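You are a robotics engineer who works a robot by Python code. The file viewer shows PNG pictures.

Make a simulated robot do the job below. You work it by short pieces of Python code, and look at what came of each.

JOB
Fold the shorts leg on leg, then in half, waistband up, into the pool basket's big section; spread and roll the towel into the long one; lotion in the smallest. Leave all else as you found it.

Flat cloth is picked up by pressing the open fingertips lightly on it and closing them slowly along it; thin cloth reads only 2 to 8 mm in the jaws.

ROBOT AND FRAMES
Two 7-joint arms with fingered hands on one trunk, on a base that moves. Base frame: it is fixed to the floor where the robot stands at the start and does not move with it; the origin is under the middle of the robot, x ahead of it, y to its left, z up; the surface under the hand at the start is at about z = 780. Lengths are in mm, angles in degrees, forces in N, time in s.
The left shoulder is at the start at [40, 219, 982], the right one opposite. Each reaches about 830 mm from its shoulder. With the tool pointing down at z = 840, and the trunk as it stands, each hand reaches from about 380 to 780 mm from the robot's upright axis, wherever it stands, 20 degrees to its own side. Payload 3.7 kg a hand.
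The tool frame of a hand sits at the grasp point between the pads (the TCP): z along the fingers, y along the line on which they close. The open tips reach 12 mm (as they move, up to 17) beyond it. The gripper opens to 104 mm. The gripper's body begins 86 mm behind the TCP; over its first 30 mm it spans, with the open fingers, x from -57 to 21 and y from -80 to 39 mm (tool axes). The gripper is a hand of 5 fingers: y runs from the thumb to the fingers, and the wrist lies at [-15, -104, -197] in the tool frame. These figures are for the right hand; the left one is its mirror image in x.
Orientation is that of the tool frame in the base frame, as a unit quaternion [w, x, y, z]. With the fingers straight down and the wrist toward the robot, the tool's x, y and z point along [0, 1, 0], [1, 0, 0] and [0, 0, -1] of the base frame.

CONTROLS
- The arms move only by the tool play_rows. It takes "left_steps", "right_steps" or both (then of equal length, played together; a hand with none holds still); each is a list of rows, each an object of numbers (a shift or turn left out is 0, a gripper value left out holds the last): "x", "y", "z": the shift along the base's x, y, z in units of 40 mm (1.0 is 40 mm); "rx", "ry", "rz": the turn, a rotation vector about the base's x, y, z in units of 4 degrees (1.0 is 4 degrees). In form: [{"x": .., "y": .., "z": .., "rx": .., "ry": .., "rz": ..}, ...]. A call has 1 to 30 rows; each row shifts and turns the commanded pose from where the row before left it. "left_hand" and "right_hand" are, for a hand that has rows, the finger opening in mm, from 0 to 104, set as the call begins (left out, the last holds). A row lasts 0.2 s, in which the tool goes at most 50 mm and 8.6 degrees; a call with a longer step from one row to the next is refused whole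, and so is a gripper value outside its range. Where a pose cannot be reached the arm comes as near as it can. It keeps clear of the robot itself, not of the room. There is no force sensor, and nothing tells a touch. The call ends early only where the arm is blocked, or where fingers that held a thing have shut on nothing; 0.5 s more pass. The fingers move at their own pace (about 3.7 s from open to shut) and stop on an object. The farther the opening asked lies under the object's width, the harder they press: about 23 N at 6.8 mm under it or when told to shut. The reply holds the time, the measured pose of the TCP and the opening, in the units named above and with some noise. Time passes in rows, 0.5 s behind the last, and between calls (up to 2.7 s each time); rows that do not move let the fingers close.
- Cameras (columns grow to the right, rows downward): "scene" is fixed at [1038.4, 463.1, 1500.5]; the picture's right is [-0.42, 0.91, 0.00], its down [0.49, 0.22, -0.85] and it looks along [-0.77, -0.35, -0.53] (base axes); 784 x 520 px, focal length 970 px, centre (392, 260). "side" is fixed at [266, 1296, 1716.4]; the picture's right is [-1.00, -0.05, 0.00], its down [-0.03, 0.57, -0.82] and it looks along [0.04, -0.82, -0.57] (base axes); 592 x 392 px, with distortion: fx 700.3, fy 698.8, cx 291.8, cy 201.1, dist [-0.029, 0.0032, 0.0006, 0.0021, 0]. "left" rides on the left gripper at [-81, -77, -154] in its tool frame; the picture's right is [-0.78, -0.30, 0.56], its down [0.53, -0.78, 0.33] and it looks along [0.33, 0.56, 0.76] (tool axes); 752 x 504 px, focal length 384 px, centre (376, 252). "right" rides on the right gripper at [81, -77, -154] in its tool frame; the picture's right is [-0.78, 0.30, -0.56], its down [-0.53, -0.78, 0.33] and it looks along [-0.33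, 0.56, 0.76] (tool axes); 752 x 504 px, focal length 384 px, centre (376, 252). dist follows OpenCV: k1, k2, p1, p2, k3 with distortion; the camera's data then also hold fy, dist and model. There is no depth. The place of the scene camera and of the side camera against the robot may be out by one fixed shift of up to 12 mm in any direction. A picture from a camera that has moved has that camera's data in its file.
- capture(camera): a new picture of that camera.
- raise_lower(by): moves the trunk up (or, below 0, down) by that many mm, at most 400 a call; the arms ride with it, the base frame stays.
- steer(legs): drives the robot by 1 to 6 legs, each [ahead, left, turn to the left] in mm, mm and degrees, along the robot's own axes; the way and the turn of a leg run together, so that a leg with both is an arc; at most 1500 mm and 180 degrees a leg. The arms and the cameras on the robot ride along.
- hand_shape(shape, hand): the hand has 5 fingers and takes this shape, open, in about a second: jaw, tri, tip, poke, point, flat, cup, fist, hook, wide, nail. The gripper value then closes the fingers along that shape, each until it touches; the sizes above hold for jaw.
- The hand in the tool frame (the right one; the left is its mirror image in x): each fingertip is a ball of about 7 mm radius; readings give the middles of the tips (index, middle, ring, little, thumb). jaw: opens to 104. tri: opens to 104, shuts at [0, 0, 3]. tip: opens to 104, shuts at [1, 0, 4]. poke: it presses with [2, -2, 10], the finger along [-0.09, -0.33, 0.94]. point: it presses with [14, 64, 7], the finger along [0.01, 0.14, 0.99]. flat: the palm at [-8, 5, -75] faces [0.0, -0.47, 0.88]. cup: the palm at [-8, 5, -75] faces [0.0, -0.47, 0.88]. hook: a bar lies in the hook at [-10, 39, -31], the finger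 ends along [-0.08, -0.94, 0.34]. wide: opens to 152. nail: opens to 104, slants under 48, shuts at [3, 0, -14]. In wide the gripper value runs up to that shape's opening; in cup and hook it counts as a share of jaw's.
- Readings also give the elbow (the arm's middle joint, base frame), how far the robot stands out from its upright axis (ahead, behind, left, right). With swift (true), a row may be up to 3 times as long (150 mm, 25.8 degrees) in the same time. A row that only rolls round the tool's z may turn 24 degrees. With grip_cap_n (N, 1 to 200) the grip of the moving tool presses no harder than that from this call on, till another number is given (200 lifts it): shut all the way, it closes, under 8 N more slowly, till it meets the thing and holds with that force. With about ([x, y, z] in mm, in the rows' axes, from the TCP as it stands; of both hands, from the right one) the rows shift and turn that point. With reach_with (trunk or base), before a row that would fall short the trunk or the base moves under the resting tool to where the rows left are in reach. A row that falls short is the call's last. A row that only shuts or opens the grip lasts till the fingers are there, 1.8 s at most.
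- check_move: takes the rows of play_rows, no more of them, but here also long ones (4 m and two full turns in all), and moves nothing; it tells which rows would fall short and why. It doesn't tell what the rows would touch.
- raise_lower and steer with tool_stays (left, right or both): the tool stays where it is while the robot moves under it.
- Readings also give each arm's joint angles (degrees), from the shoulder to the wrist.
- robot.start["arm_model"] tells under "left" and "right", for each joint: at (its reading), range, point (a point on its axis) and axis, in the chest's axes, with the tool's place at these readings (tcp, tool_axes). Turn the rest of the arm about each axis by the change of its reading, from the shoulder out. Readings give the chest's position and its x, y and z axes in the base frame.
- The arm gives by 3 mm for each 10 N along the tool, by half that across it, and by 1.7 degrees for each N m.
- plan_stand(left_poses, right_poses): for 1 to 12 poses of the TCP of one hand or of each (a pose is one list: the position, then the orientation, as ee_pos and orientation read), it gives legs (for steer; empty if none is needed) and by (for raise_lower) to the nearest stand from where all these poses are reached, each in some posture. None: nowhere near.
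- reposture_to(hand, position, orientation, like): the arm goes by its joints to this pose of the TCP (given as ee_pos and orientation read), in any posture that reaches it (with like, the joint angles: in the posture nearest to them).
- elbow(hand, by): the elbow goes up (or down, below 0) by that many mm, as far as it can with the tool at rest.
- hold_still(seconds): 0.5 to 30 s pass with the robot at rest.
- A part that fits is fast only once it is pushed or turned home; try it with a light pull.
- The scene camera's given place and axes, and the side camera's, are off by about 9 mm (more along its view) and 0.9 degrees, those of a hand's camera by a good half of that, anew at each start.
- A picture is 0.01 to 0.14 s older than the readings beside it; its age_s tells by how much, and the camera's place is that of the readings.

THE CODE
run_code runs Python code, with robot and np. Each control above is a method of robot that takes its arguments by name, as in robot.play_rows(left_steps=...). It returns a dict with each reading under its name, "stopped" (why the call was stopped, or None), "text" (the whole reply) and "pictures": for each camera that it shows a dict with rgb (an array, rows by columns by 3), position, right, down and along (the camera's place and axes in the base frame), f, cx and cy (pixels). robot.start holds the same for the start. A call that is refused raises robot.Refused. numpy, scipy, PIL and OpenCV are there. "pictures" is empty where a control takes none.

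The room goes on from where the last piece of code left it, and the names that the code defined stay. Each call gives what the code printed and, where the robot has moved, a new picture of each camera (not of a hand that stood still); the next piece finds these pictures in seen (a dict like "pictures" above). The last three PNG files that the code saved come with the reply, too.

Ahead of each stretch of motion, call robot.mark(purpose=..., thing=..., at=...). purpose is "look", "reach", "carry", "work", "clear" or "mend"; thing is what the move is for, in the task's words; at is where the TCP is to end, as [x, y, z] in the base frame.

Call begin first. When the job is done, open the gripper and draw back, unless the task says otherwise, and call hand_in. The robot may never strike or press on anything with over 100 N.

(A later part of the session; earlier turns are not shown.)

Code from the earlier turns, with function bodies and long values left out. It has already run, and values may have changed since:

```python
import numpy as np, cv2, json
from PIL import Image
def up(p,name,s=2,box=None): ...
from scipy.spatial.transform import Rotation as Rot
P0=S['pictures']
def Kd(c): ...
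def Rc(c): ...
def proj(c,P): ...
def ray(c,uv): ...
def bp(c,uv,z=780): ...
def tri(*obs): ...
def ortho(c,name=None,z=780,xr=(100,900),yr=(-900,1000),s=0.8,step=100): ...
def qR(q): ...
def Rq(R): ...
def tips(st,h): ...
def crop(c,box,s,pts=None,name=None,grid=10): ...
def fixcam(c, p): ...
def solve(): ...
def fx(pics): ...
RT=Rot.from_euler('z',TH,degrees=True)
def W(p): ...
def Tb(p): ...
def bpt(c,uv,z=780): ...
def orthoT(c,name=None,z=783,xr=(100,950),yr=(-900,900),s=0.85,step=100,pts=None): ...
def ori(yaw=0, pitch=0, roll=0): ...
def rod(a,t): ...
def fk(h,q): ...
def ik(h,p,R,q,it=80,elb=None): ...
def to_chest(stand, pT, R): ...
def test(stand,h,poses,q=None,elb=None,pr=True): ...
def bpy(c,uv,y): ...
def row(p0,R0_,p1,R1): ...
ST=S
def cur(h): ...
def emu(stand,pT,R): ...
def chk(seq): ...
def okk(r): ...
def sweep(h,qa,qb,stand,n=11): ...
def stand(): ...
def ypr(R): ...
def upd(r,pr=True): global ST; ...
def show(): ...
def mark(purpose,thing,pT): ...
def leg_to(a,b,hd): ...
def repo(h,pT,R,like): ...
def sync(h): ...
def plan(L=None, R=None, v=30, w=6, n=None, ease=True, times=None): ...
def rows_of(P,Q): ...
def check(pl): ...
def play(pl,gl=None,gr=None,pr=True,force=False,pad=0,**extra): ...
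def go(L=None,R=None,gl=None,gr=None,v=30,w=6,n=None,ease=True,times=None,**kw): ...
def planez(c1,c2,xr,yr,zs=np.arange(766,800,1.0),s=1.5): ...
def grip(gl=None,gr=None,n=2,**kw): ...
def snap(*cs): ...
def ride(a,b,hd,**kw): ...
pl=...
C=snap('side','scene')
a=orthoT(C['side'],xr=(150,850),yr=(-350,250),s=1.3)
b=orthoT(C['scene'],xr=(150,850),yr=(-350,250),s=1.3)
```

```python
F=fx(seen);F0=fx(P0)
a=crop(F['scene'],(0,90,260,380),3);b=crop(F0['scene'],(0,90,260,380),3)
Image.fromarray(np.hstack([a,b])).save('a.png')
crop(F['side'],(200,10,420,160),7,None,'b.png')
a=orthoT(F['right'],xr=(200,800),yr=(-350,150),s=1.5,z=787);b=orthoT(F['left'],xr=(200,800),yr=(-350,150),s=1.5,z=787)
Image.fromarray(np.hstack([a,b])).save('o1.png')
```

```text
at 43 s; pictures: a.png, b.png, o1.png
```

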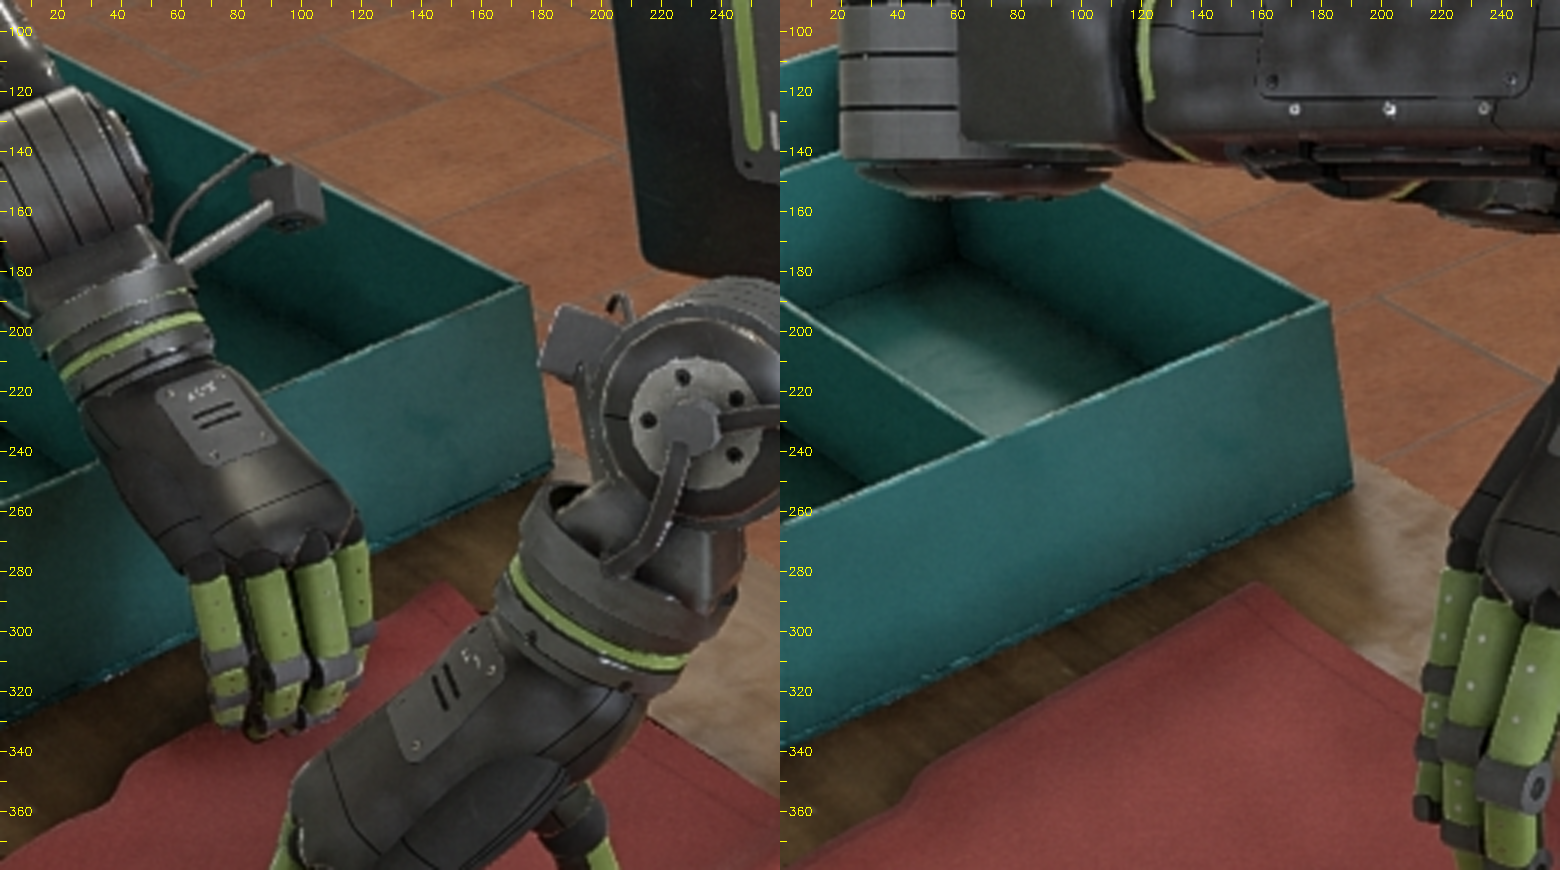

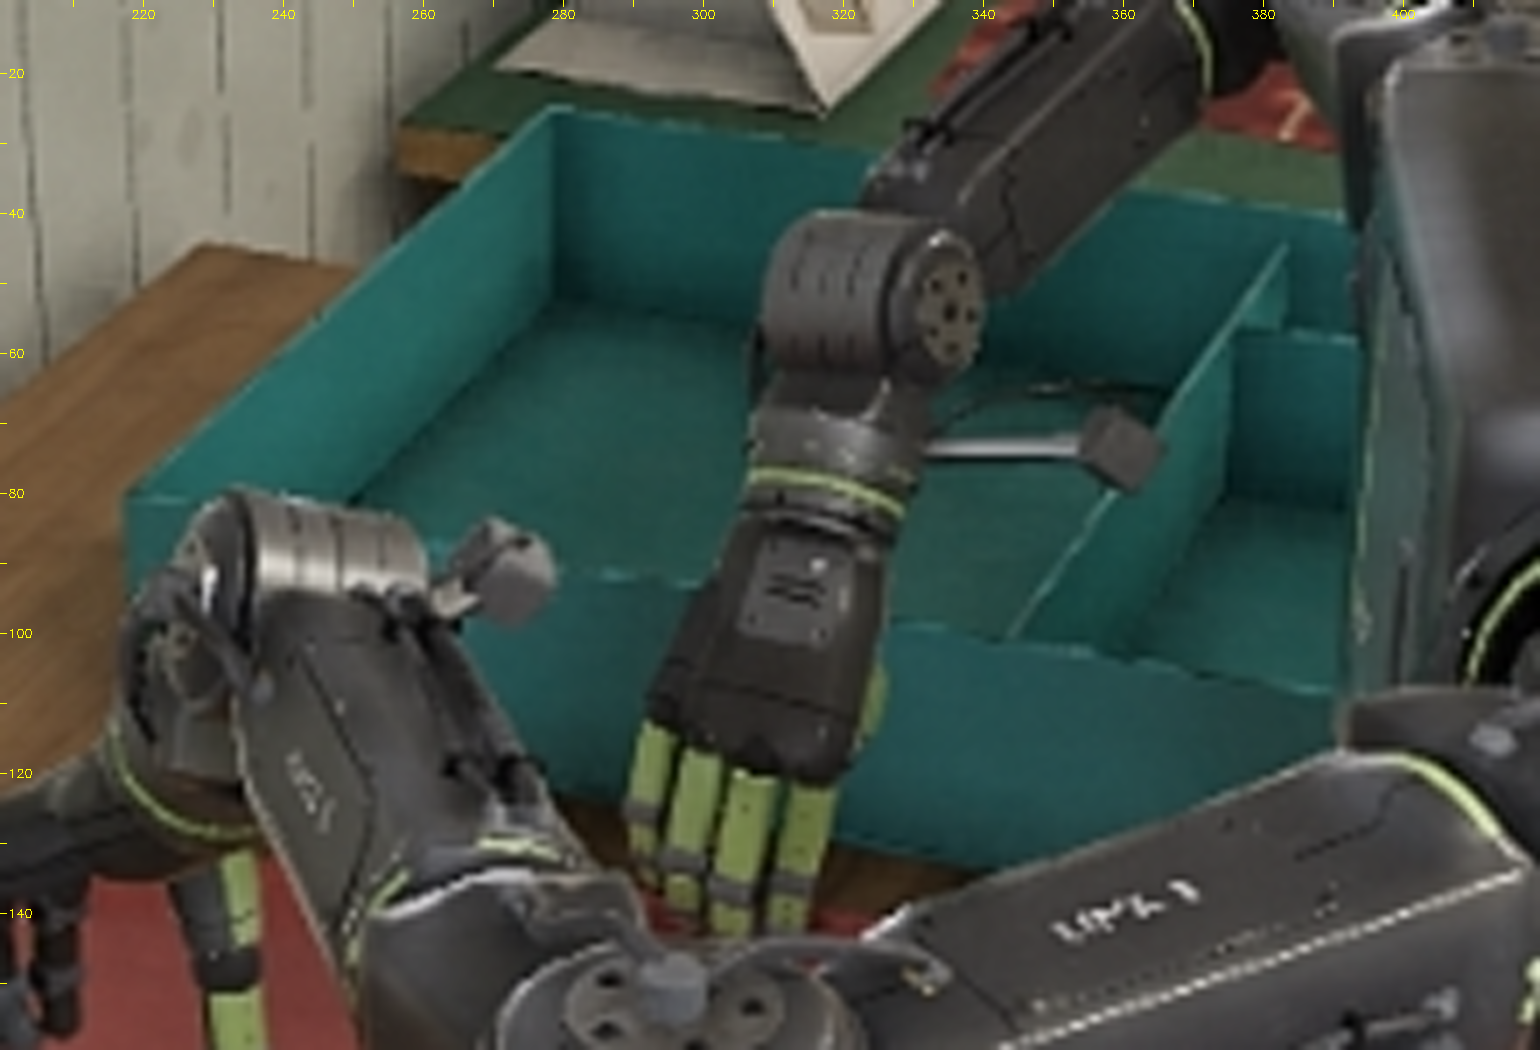

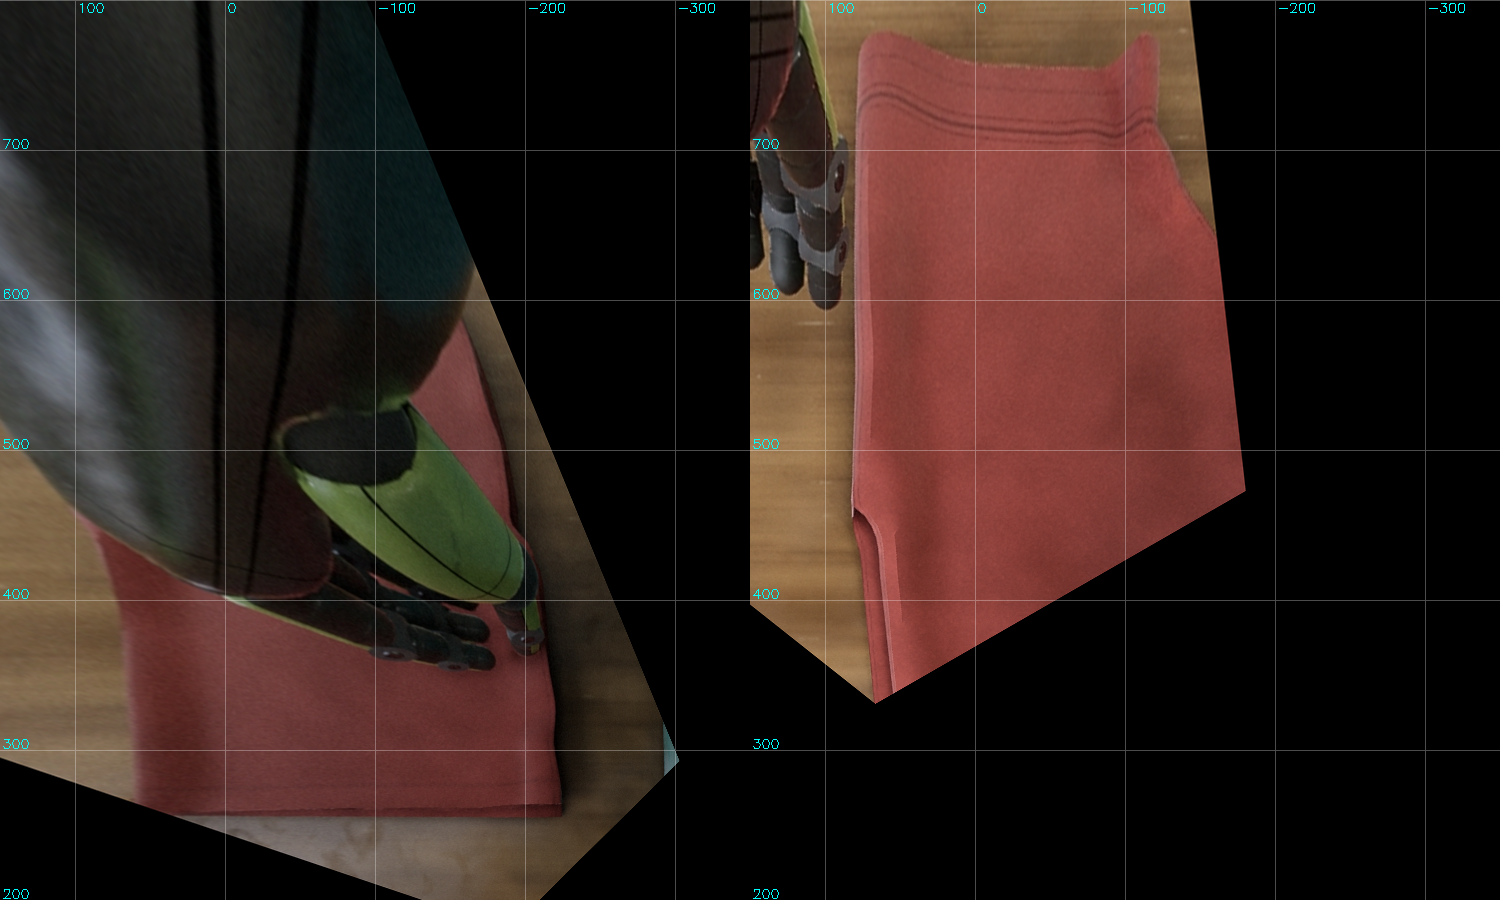

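```python
print('basket',bpt(F['scene'],(184,245),780),bpt(F['scene'],(175.5,184.5),880),bpt(F['side'],(218,80.5),880),bpt(F['side'],(278,25),880),'div',bpt(F['side'],(383,44.5),862),bpt(F['side'],(375.5,56.5),862),bpt(F['side'],(344,100),862))
print('floor far right',bpt(F['side'],(278.5,52.5),784),'long floor',bpt(F['side'],(374.5,80),784))
print('was',bpt(F0['scene'],(190.5,252),780),bpt(F0['scene'],(182,190.5),880),bpt(F0['side'],(214.5,81.5),880))
mark('reach','shorts',(503,-148,800))
pl=plan(L=[((490,90,880),ori(-18)),((503,42,835),ori(-13)),((503,30,812),ori(-13))],
        R=[((385,-180,845),ori(80,0,-4)),((495,-150,835),ori(22)),((503,-150,812),ori(13))],w=7)
r=play(pl,gr=76)
```

```text
basket [ 170.3 -306.1  780. ] [ 170.5 -304.7  880. ] [ 675.9 -285.   880. ] [ 685.3 -740.6  880. ] div [ 332.5 -750.8  862. ] [ 328.1 -650.1  862. ] [ 325.3 -334.6  862. ]
floor far right [ 684.5 -741.2  784. ] long floor [ 326.1 -651.7  784. ]
was [ 175.4 -282.6  780. ] [ 174.9 -282.6  880. ] [ 682.  -275.7  880. ]
left meas-cmd [ 0.2 -0.8 -0.5] tips z [807.6 806.7 812.  824.3 808.4]
right meas-cmd [0.  0.6 0.3] tips z [808.4 808.5 812.1 825.9 809.3]
left T [503.2  29.2 811.5] ypr [-12.8  -0.1  -0.1] grip 77.3 q [ 80.  22. -92. 101.  50. -63.  56.] elb [ 243.  313. 1031.]
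right T [ 503.  -149.4  812.3] ypr [12.7 -0.1 -0.1] grip 76.6 q [ 82.  58. -96. 130.  40. -78.  86.] elb [ 394. -477. 1053.]
t 47.0 stand (np.float64(28.0), np.float64(-92.9), 19.1, 1082.0)
at 47 s; pictures: scene, right, left, side
```

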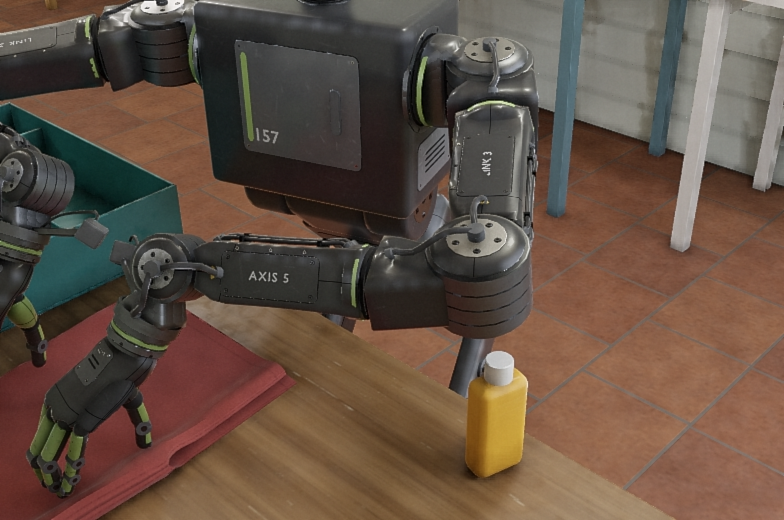

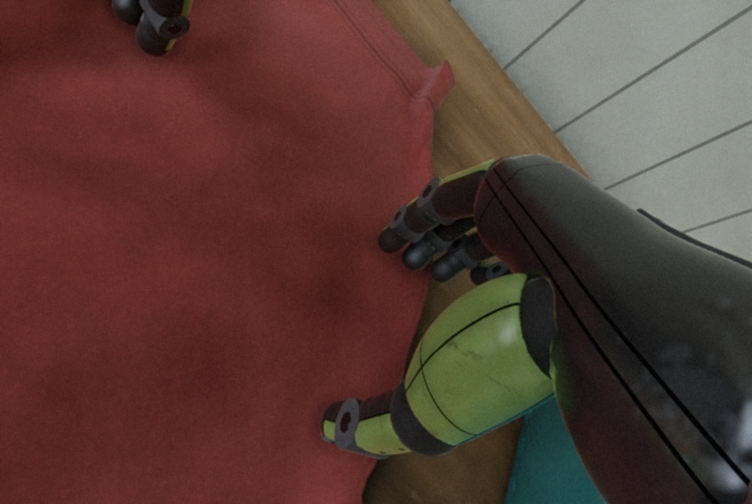

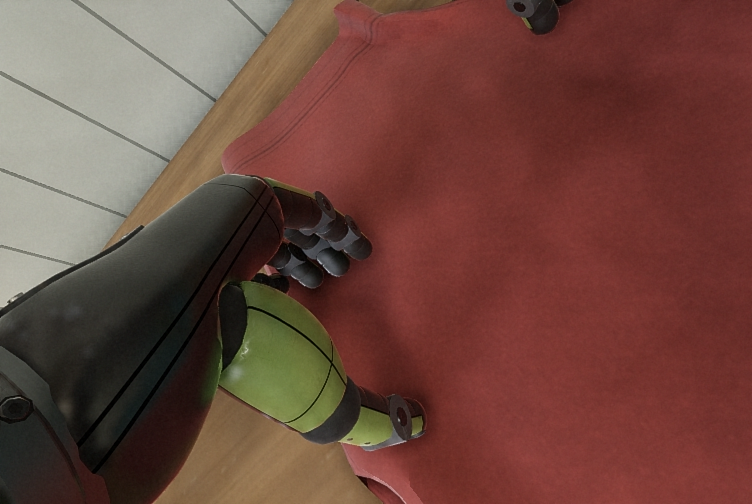

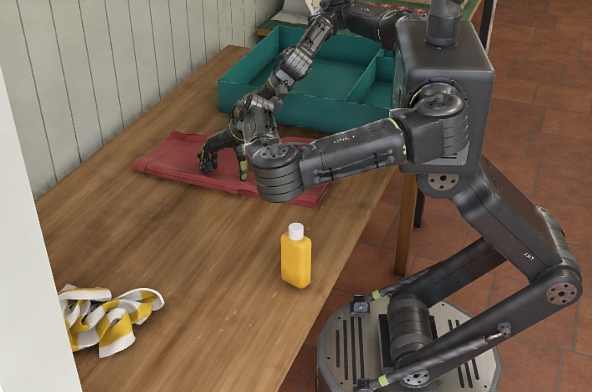

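```python
r=go(L=[((503,30,795),None)],R=[((503,-148,791),None)],n=4)
print(ST['left_fingertips'],ST['right_fingertips'])
```

```text
left meas-cmd [ 0.5 -0.9  4.4] tips z [795.9 795.2 800.5 812.8 795.8]
right meas-cmd [-0.8  1.6  1.7] tips z [788.8 788.9 792.5 806.3 789.7]
left T [503.5  29.1 799.4] ypr [-12.8   0.6   0.1] grip 77.3 q [ 78.  22. -92. 101.  48. -62.  57.] elb [ 242.  313. 1022.]
right T [ 502.2 -146.4  792.7] ypr [12.8 -0.1 -0.1] grip 76.6 q [ 79.  57. -97. 129.  37. -76.  87.] elb [ 395. -472. 1043.]
t 48.0 stand (np.float64(27.9), np.float64(-92.8), 19.1, 1082.1)
[[-6.4, 44.5, 3.9], [11.6, 45.2, 4.7], [28.0, 44.9, -0.6], [42.2, 44.3, -12.9], [-0.1, -45.9, 3.1]] [[6.1, 44.9, 3.8], [-10.5, 45.3, 3.8], [-28.0, 44.9, 0.2], [-43.0, 47.3, -13.6], [0.7, -46.4, 3.1]]
at 48 s; pictures: scene, right, left, side
```

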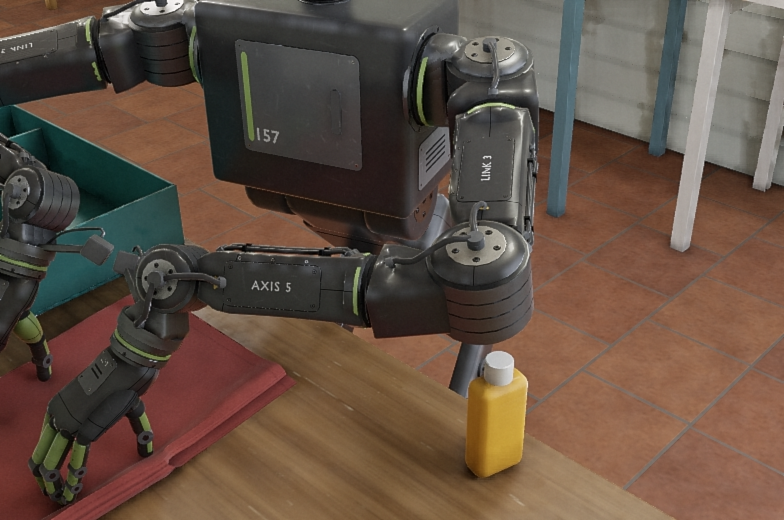

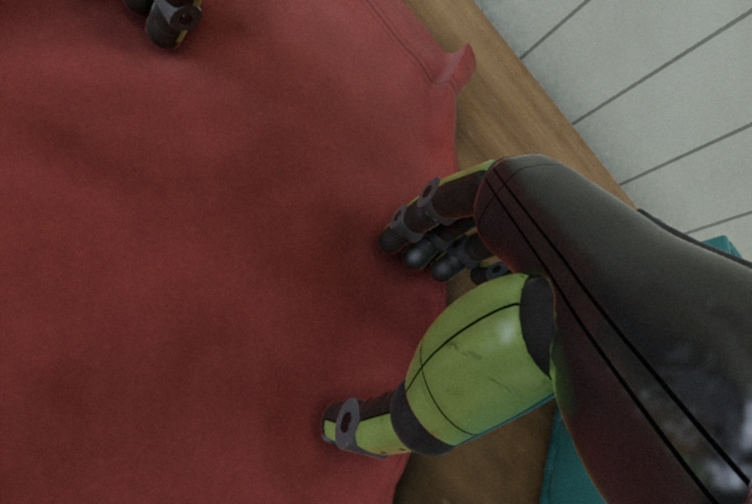

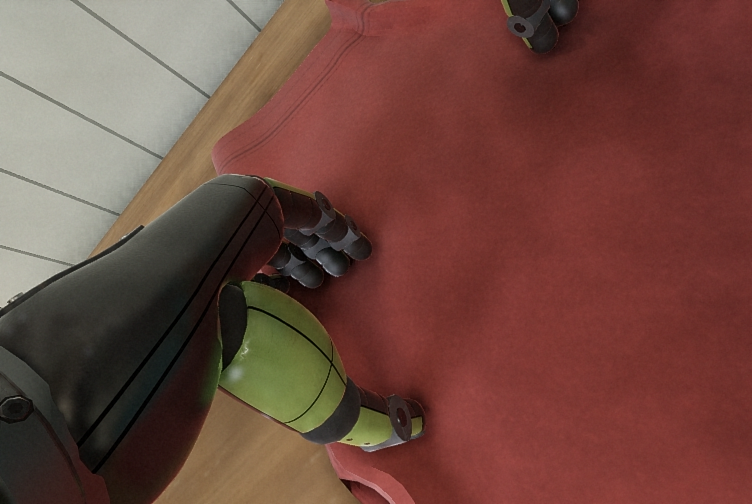

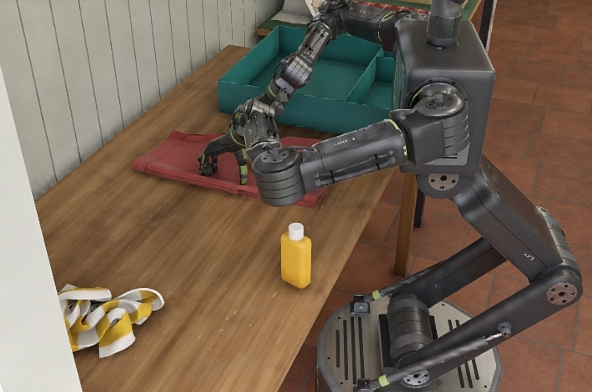

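```python
mark('work','shorts',(503,-148,790))
r=go(L=[((503,30,796),None)],R=[((503,-148,790),None)],n=2,gl=0,gr=0,pad=12)
print(ST['left_fingertips'],ST['right_fingertips'])
C=snap('side','scene')
crop(C['side'],(110,90,370,240),6,None,'a.png')
```

```text
left meas-cmd [ 1.3 -2.1  4.4] tips z [796.6 796.1 798.8 812.7 800.8]
right meas-cmd [-0.5  1.7  4.7] tips z [790.6 790.2 793.5 806.8 791.2]
left T [504.3  27.9 800.4] ypr [-13.    0.5  -0.1] grip 12.6 q [ 79.  21. -92. 100.  48. -62.  56.] elb [ 243.  312. 1022.]
right T [ 502.5 -146.3  794.7] ypr [12.9 -0.   0. ] grip 0.0 q [ 79.  57. -97. 129.  37. -76.  87.] elb [ 395. -472. 1044.]
t 54.2 stand (np.float64(28.0), np.float64(-92.9), 19.1, 1082.0)
[[-6.8, 14.1, 3.9], [9.6, 13.2, 4.4], [28.0, 8.8, 1.6], [42.7, 40.1, -12.1], [-4.8, -3.2, -0.4]] [[7.8, 3.7, 4.1], [-8.5, 3.8, 4.5], [-27.9, 0.3, 1.2], [-42.5, 1.4, -12.1], [1.4, -14.3, 3.5]]
at 54 s; pictures: scene, right, left, side, a.png
```

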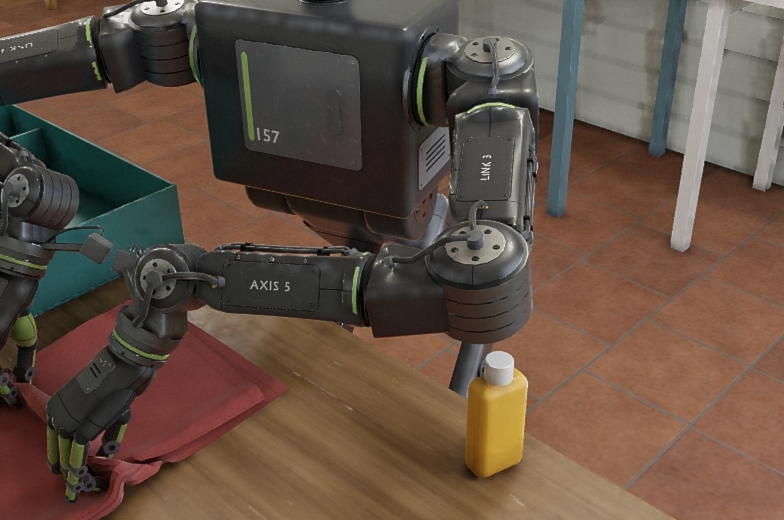

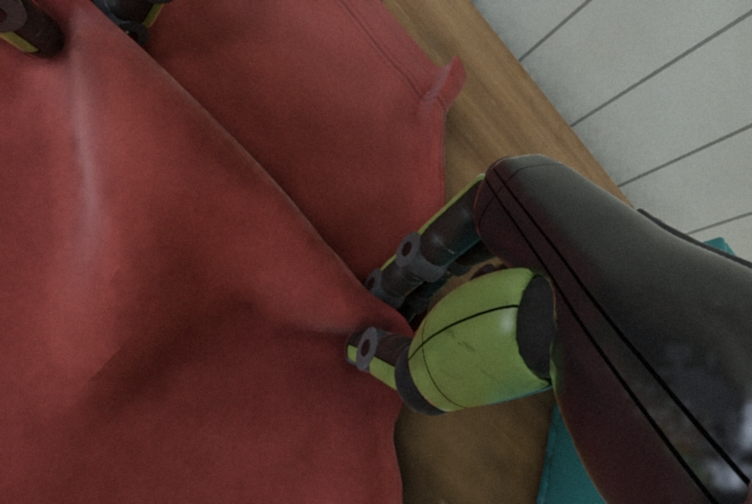

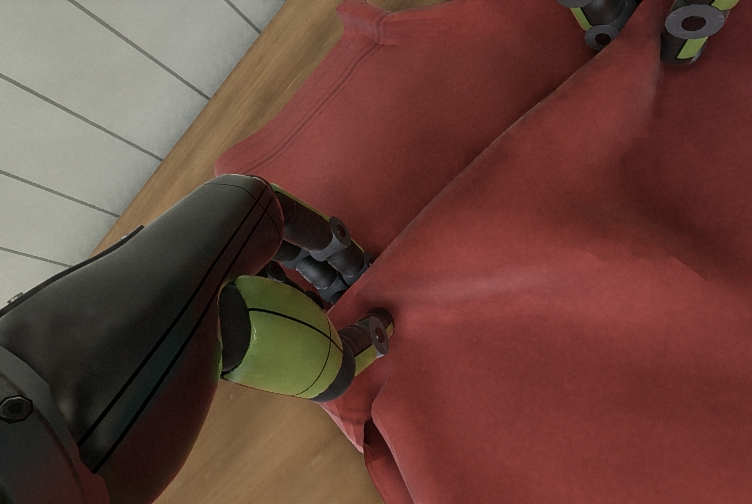

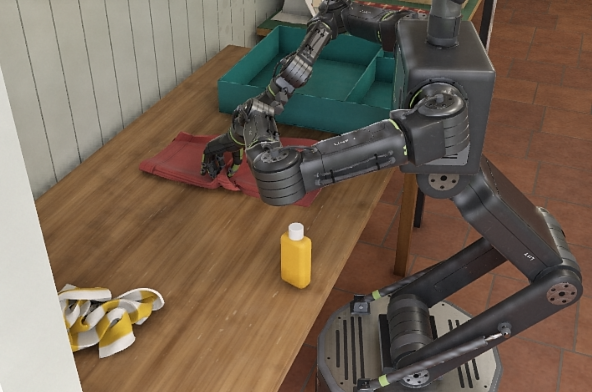

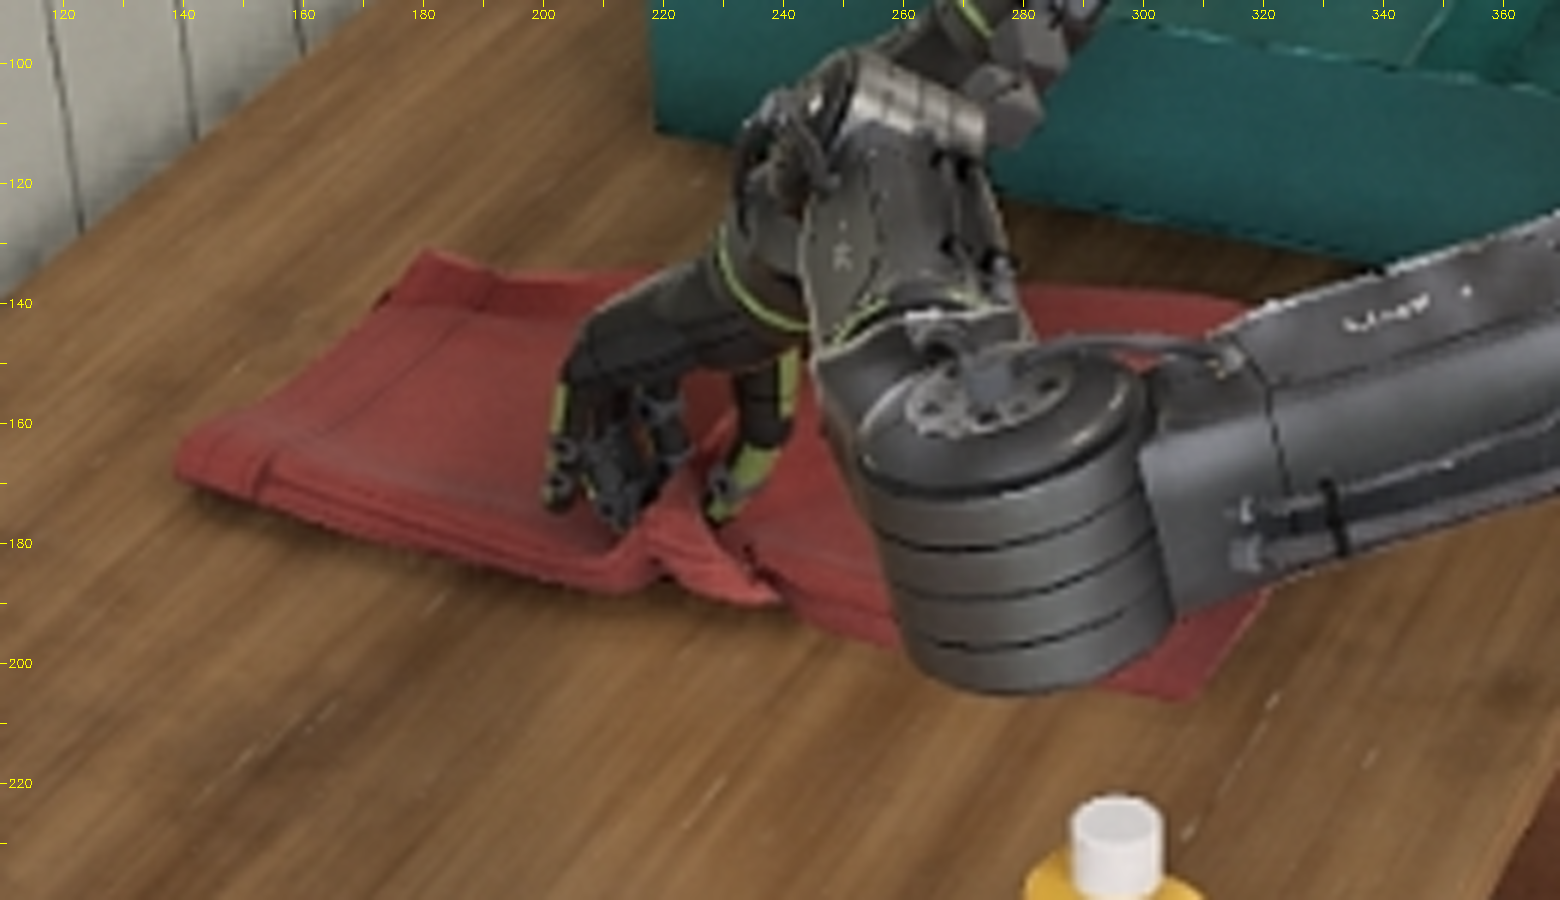

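```python
mark('work','shorts',(503,-148,1140))
r=go(L=[((503,31,890),None)],R=[((503,-149,885),None)],v=18)
C=snap('side','scene')
crop(C['side'],(110,70,370,240),6,None,'a.png')
```

```text
left meas-cmd [-0.4 -2.4  0.1] tips z [885.6 886.7 889.4 902.  891.1]
right meas-cmd [0.2 1.4 0.7] tips z [881.5 881.2 884.5 897.8 882.6]
left T [502.6  28.6 890.1] ypr [-13.1  -0.   -0.3] grip 10.7 q [ 88.  22. -86. 103.  60. -69.  53.] elb [ 246.  316. 1073.]
right T [ 503.2 -147.6  885.7] ypr [12.8 -0.2 -0. ] grip 0.0 q [ 90.  59. -90. 132.  54. -84.  81.] elb [ 394. -479. 1084.]
t 56.7 stand (np.float64(28.0), np.float64(-92.9), 19.1, 1082.3)
at 57 s; pictures: scene, right, left, side, a.png
```

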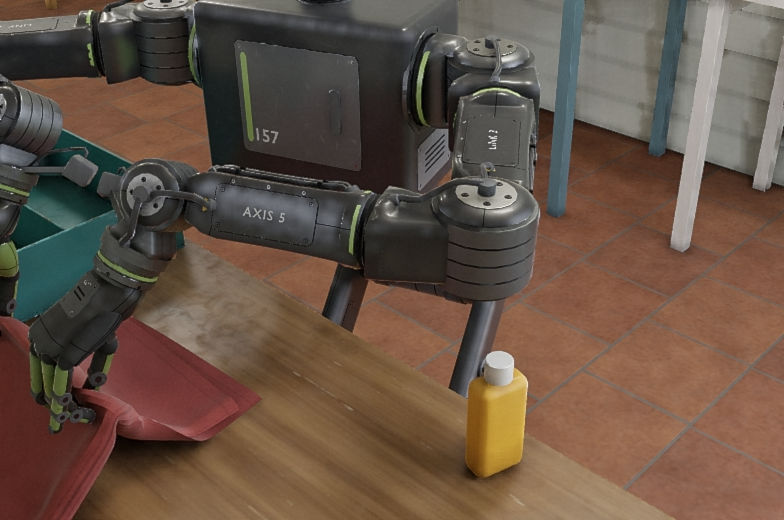

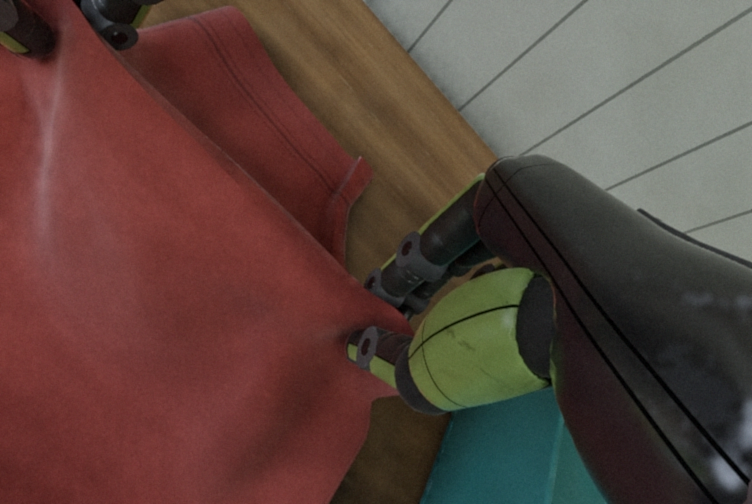

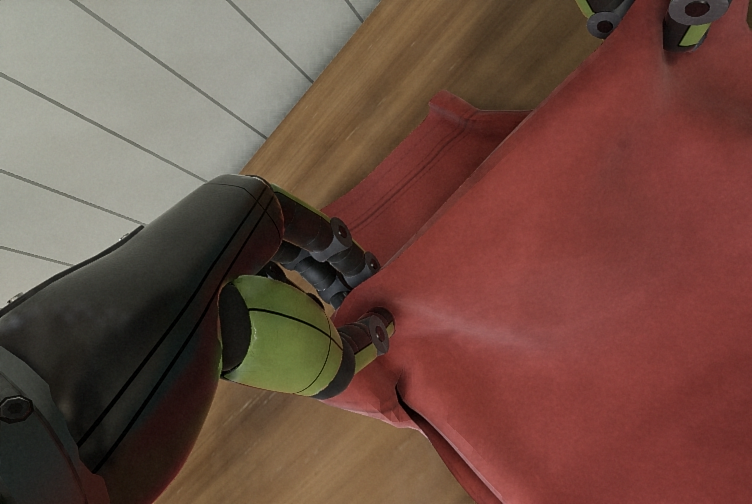

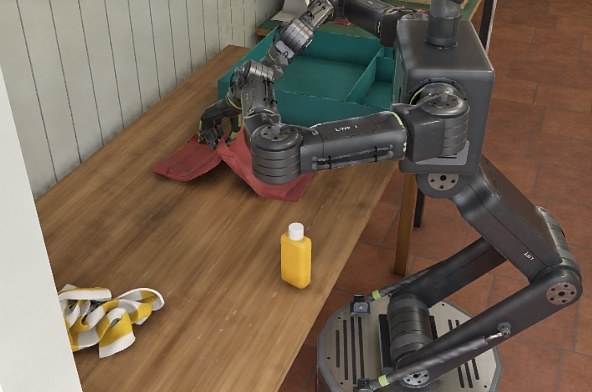

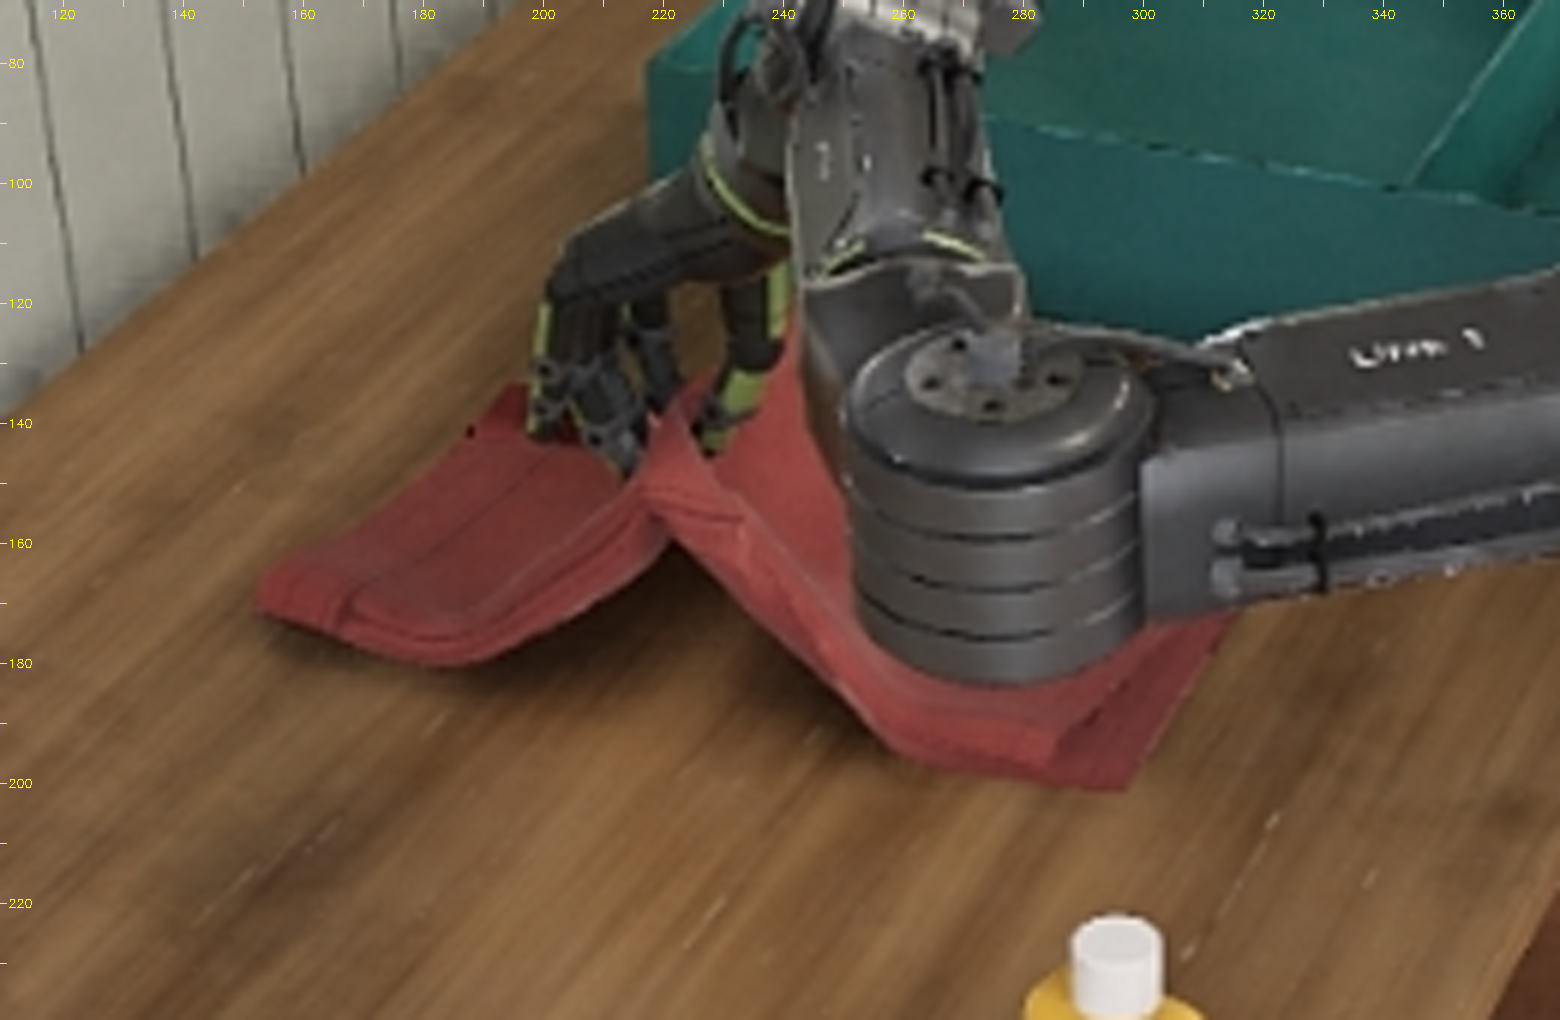

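```python
r=go(L=[((503,31,1150),None)],R=[((503,-149,1146),None)],v=24)
C=snap('side','scene')
crop(C['side'],(110,0,370,220),5,None,'a.png')
```

```text
left meas-cmd [-0.8 -2.3  0.1] tips z [1144.8 1146.6 1148.8 1161.9 1150.2]
right meas-cmd [ 0.4  1.8 -0.2] tips z [1140.6 1141.3 1144.6 1158.  1142.7]
left T [ 502.2   28.7 1150.1] ypr [-13.5  -0.2  -0.1] grip 10.4 q [113.  14. -71.  81.  86. -88.  38.] elb [ 243.  273. 1210.]
right T [ 503.4 -147.2 1145.8] ypr [12.8 -0.1 -0.1] grip 0.0 q [ 121.   48.  -76.  109.   88. -104.   64.] elb [ 390. -441. 1204.]
t 60.4 stand (np.float64(28.0), np.float64(-92.9), 19.1, 1082.0)
at 61 s; pictures: scene, right, left, side, a.png
```

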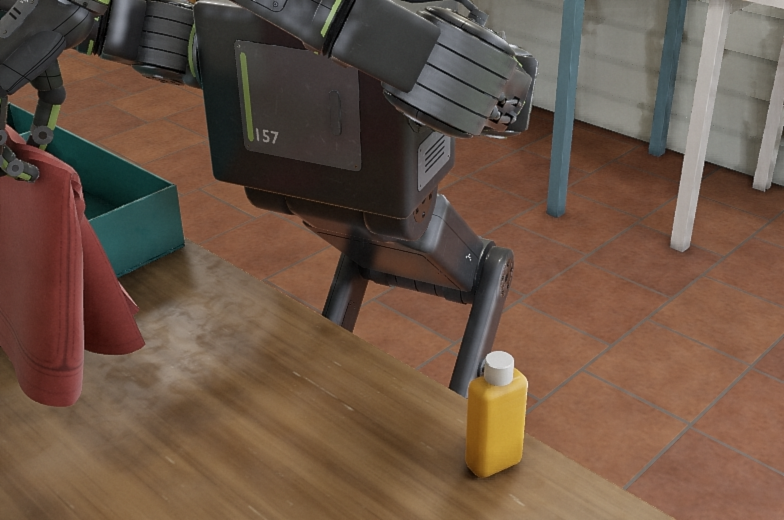

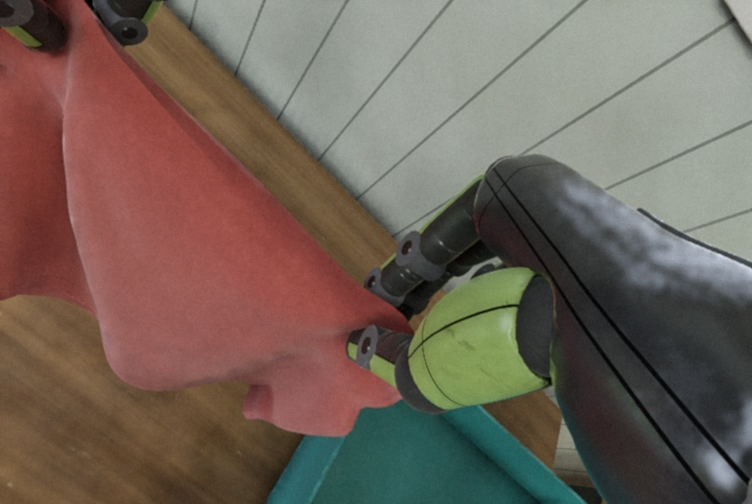

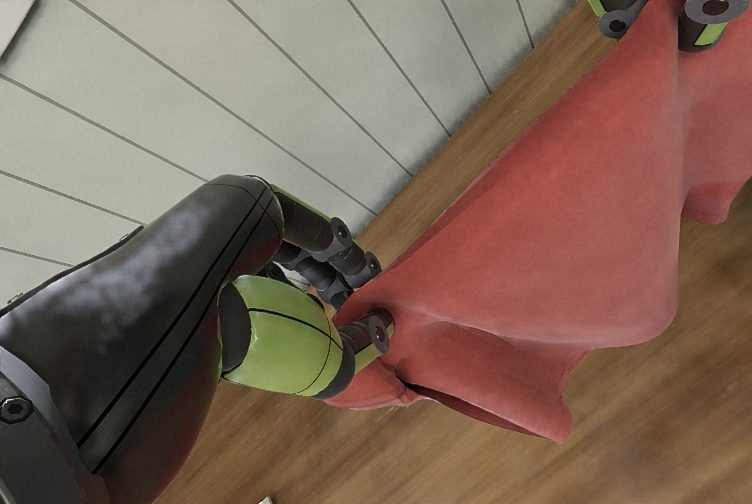

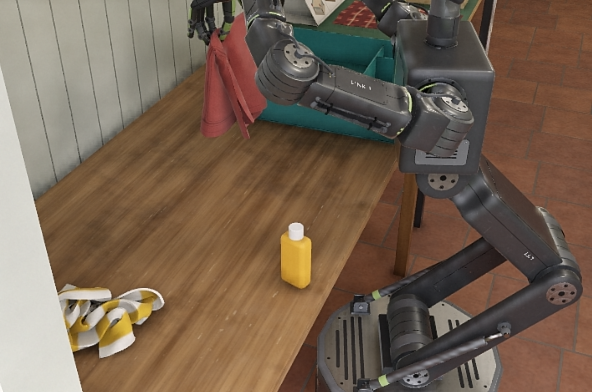

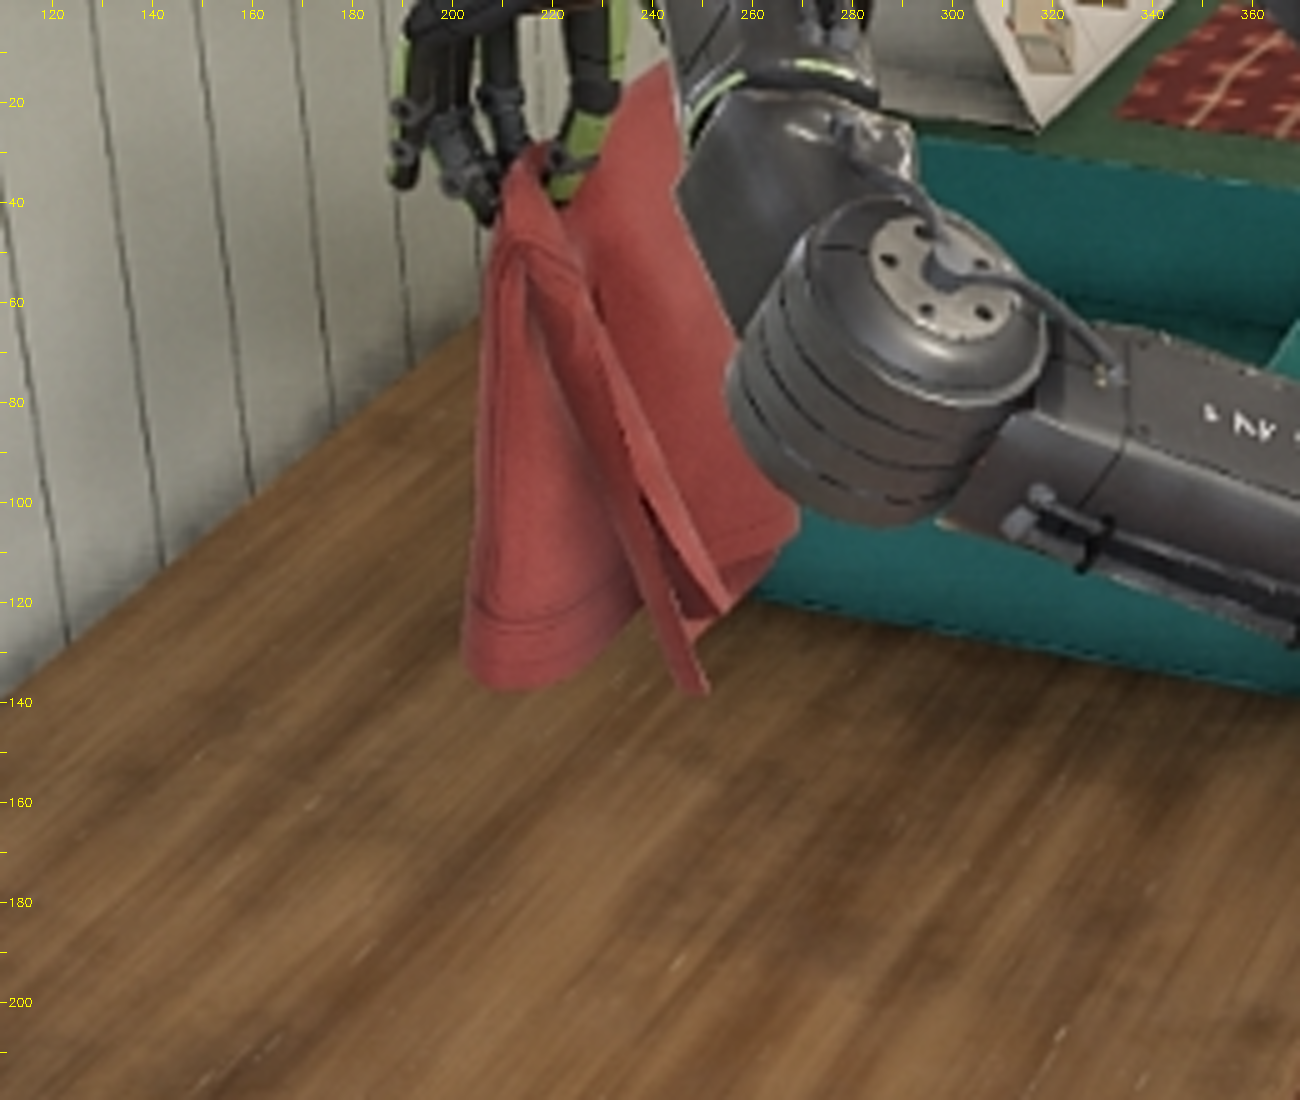

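```python
F=fx(seen)
for n_,o_ in dict(waist=[('scene',(65,405)),('side',(210,137))],hemLow=[('scene',(144,345)),('side',(251,138)),('left',(562,441))],bulge=[('left',(655,335)),('right',(125,383))],hemR=[('left',(720,222)),('right',(348,434))]).items():
    p,e=tri(*[(F[c],uv) for c,uv in o_]);print(n_,Tb(p).round(0),e)
dL=np.array([0,90,2.]);
def pair(a,b,z,yaw=0,pitch=0,half=90,toe=13,dz=(2,-2)):
    Rz=Rot.from_euler('z',yaw,degrees=True); d=Rz.apply([0,half,0]); c=np.array([a,b,z],float)
    Rp=RT*Rz*Rot.from_euler('y',-pitch,degrees=True)*RT.inv()
    return (c+d+[0,0,dz[0]],Rp*ori(-toe)),(c-d+[0,0,dz[1]],Rp*ori(toe))
s3=(0,-410,0,1082)
seq=[pair(460,-533,1148,-19),pair(680,-500,1130,2,22),pair(680,-500,1030,2,22),pair(540,-505,950,2,20),pair(410,-510,820,2,5)]
print(chk([(s3,)+p for p in seq])['text'][:400])
```

```text
waist [533.  41. 900.] [1.3, 1.3]
hemLow [432.  31. 913.] [2.7, 1.4, 2.4]
bulge [444. -85. 914.] [3.0, 3.0]
hemR [ 352.   56. 1556.] [16.4, 16.4]
every row is in reach
left fingertips at the last pose, as now bent (base frame): [[417.0, -121.0, 817.0], [418.0, -102.0, 819.0], [416.0, -84.0, 822.0], [450.0, -76.0, 838.0], [401.0, -114.0, 821.0]]
right fingertips at the last pose, as now bent (base frame): [[411.0, -284.0, 813.0], [415.0, -300.0, 813.0], [416.0, -319.0, 817.0], [420.0, -333.0, 830.0], [396.0, -294.0, 813.0]]
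at 64 s; pictures: scene, side
```

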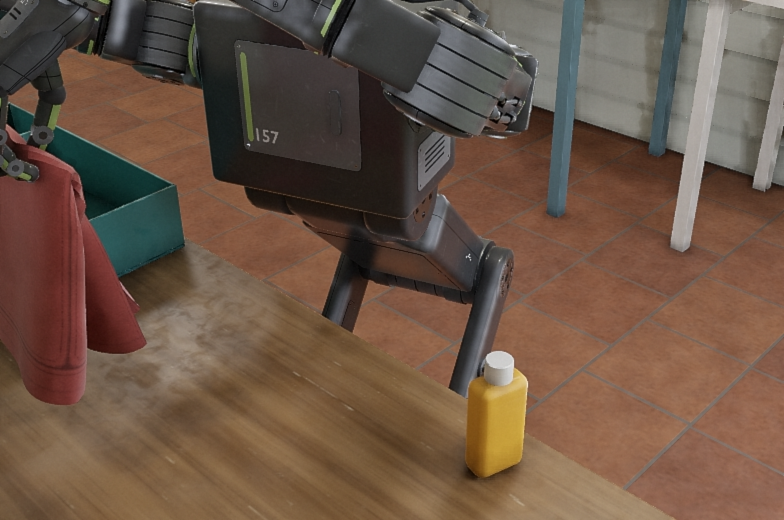

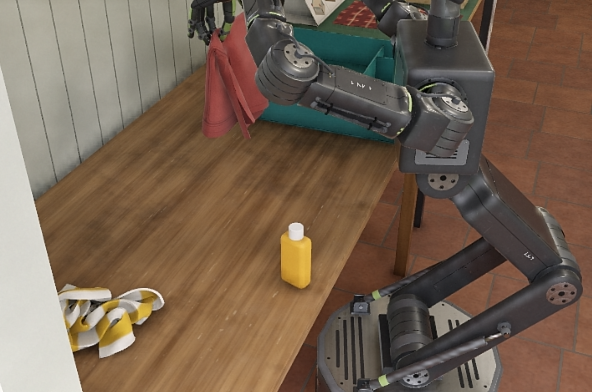

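```python
def leg_to(a,b,hd):
    s=stand(); d=Rot.from_euler('z',-s[2],degrees=True).apply([a-s[0],b-s[1],0])[:2]; th=np.radians(hd-s[2])
    if abs(th)>1e-3:
        V=np.array([[np.sin(th),-(1-np.cos(th))],[1-np.cos(th),np.sin(th)]])/th; d=np.linalg.solve(V,d)
    return [float(d[0]),float(d[1]),float(hd-s[2])]
mark('carry','shorts',(410,-600,820))
r=ride(0,-410,0)
L1,R1=pair(690,-500,1125,2,20);L2,R2=pair(695,-500,1075,2,22)
r=go(L=[L1,L2],R=[R1,R2],v=22,w=4)
C=snap('side','scene')
crop(C['side'],(190,0,420,160),6,None,'a.png')
```

```text
left T [ 488.3 -453.4 1149.7] ypr [-32.5  -0.3  -0. ] grip 10.4 q [113.  14. -71.  81.  86. -88.  38.] elb [ 324. -138. 1211.]
right T [ 430.6 -620.  1146. ] ypr [-6.5 -0.1 -0.1] grip 0.0 q [ 121.   48.  -76.  109.   88. -104.   64.] elb [ 226. -859. 1204.]
t 66.5 stand (np.float64(-2.1), np.float64(-411.1), -0.3, 1082.0)
left meas-cmd [ 0.3 -1.6 -0.4] tips z [1076.  1078.6 1080.4 1106.  1075.9]
right meas-cmd [-0.1  1.7 -0.4] tips z [1068.7 1070.5 1073.9 1087.9 1065.3]
left T [ 692.1 -411.7 1076.6] ypr [-10.3  21.5   4.7] grip 10.4 q [103.  12. -85.  66.  53. -64.  49.] elb [ 346. -153. 1158.]
right T [ 698.1 -588.3 1072.6] ypr [14.3 21.3 -4.7] grip 0.0 q [100.  34. -79.  74.  63. -57.  28.] elb [ 306. -797. 1132.]
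t 71.0 stand (np.float64(-2.0), np.float64(-411.0), -0.3, 1082.5)
at 71 s; pictures: scene, right, left, side, a.png
```

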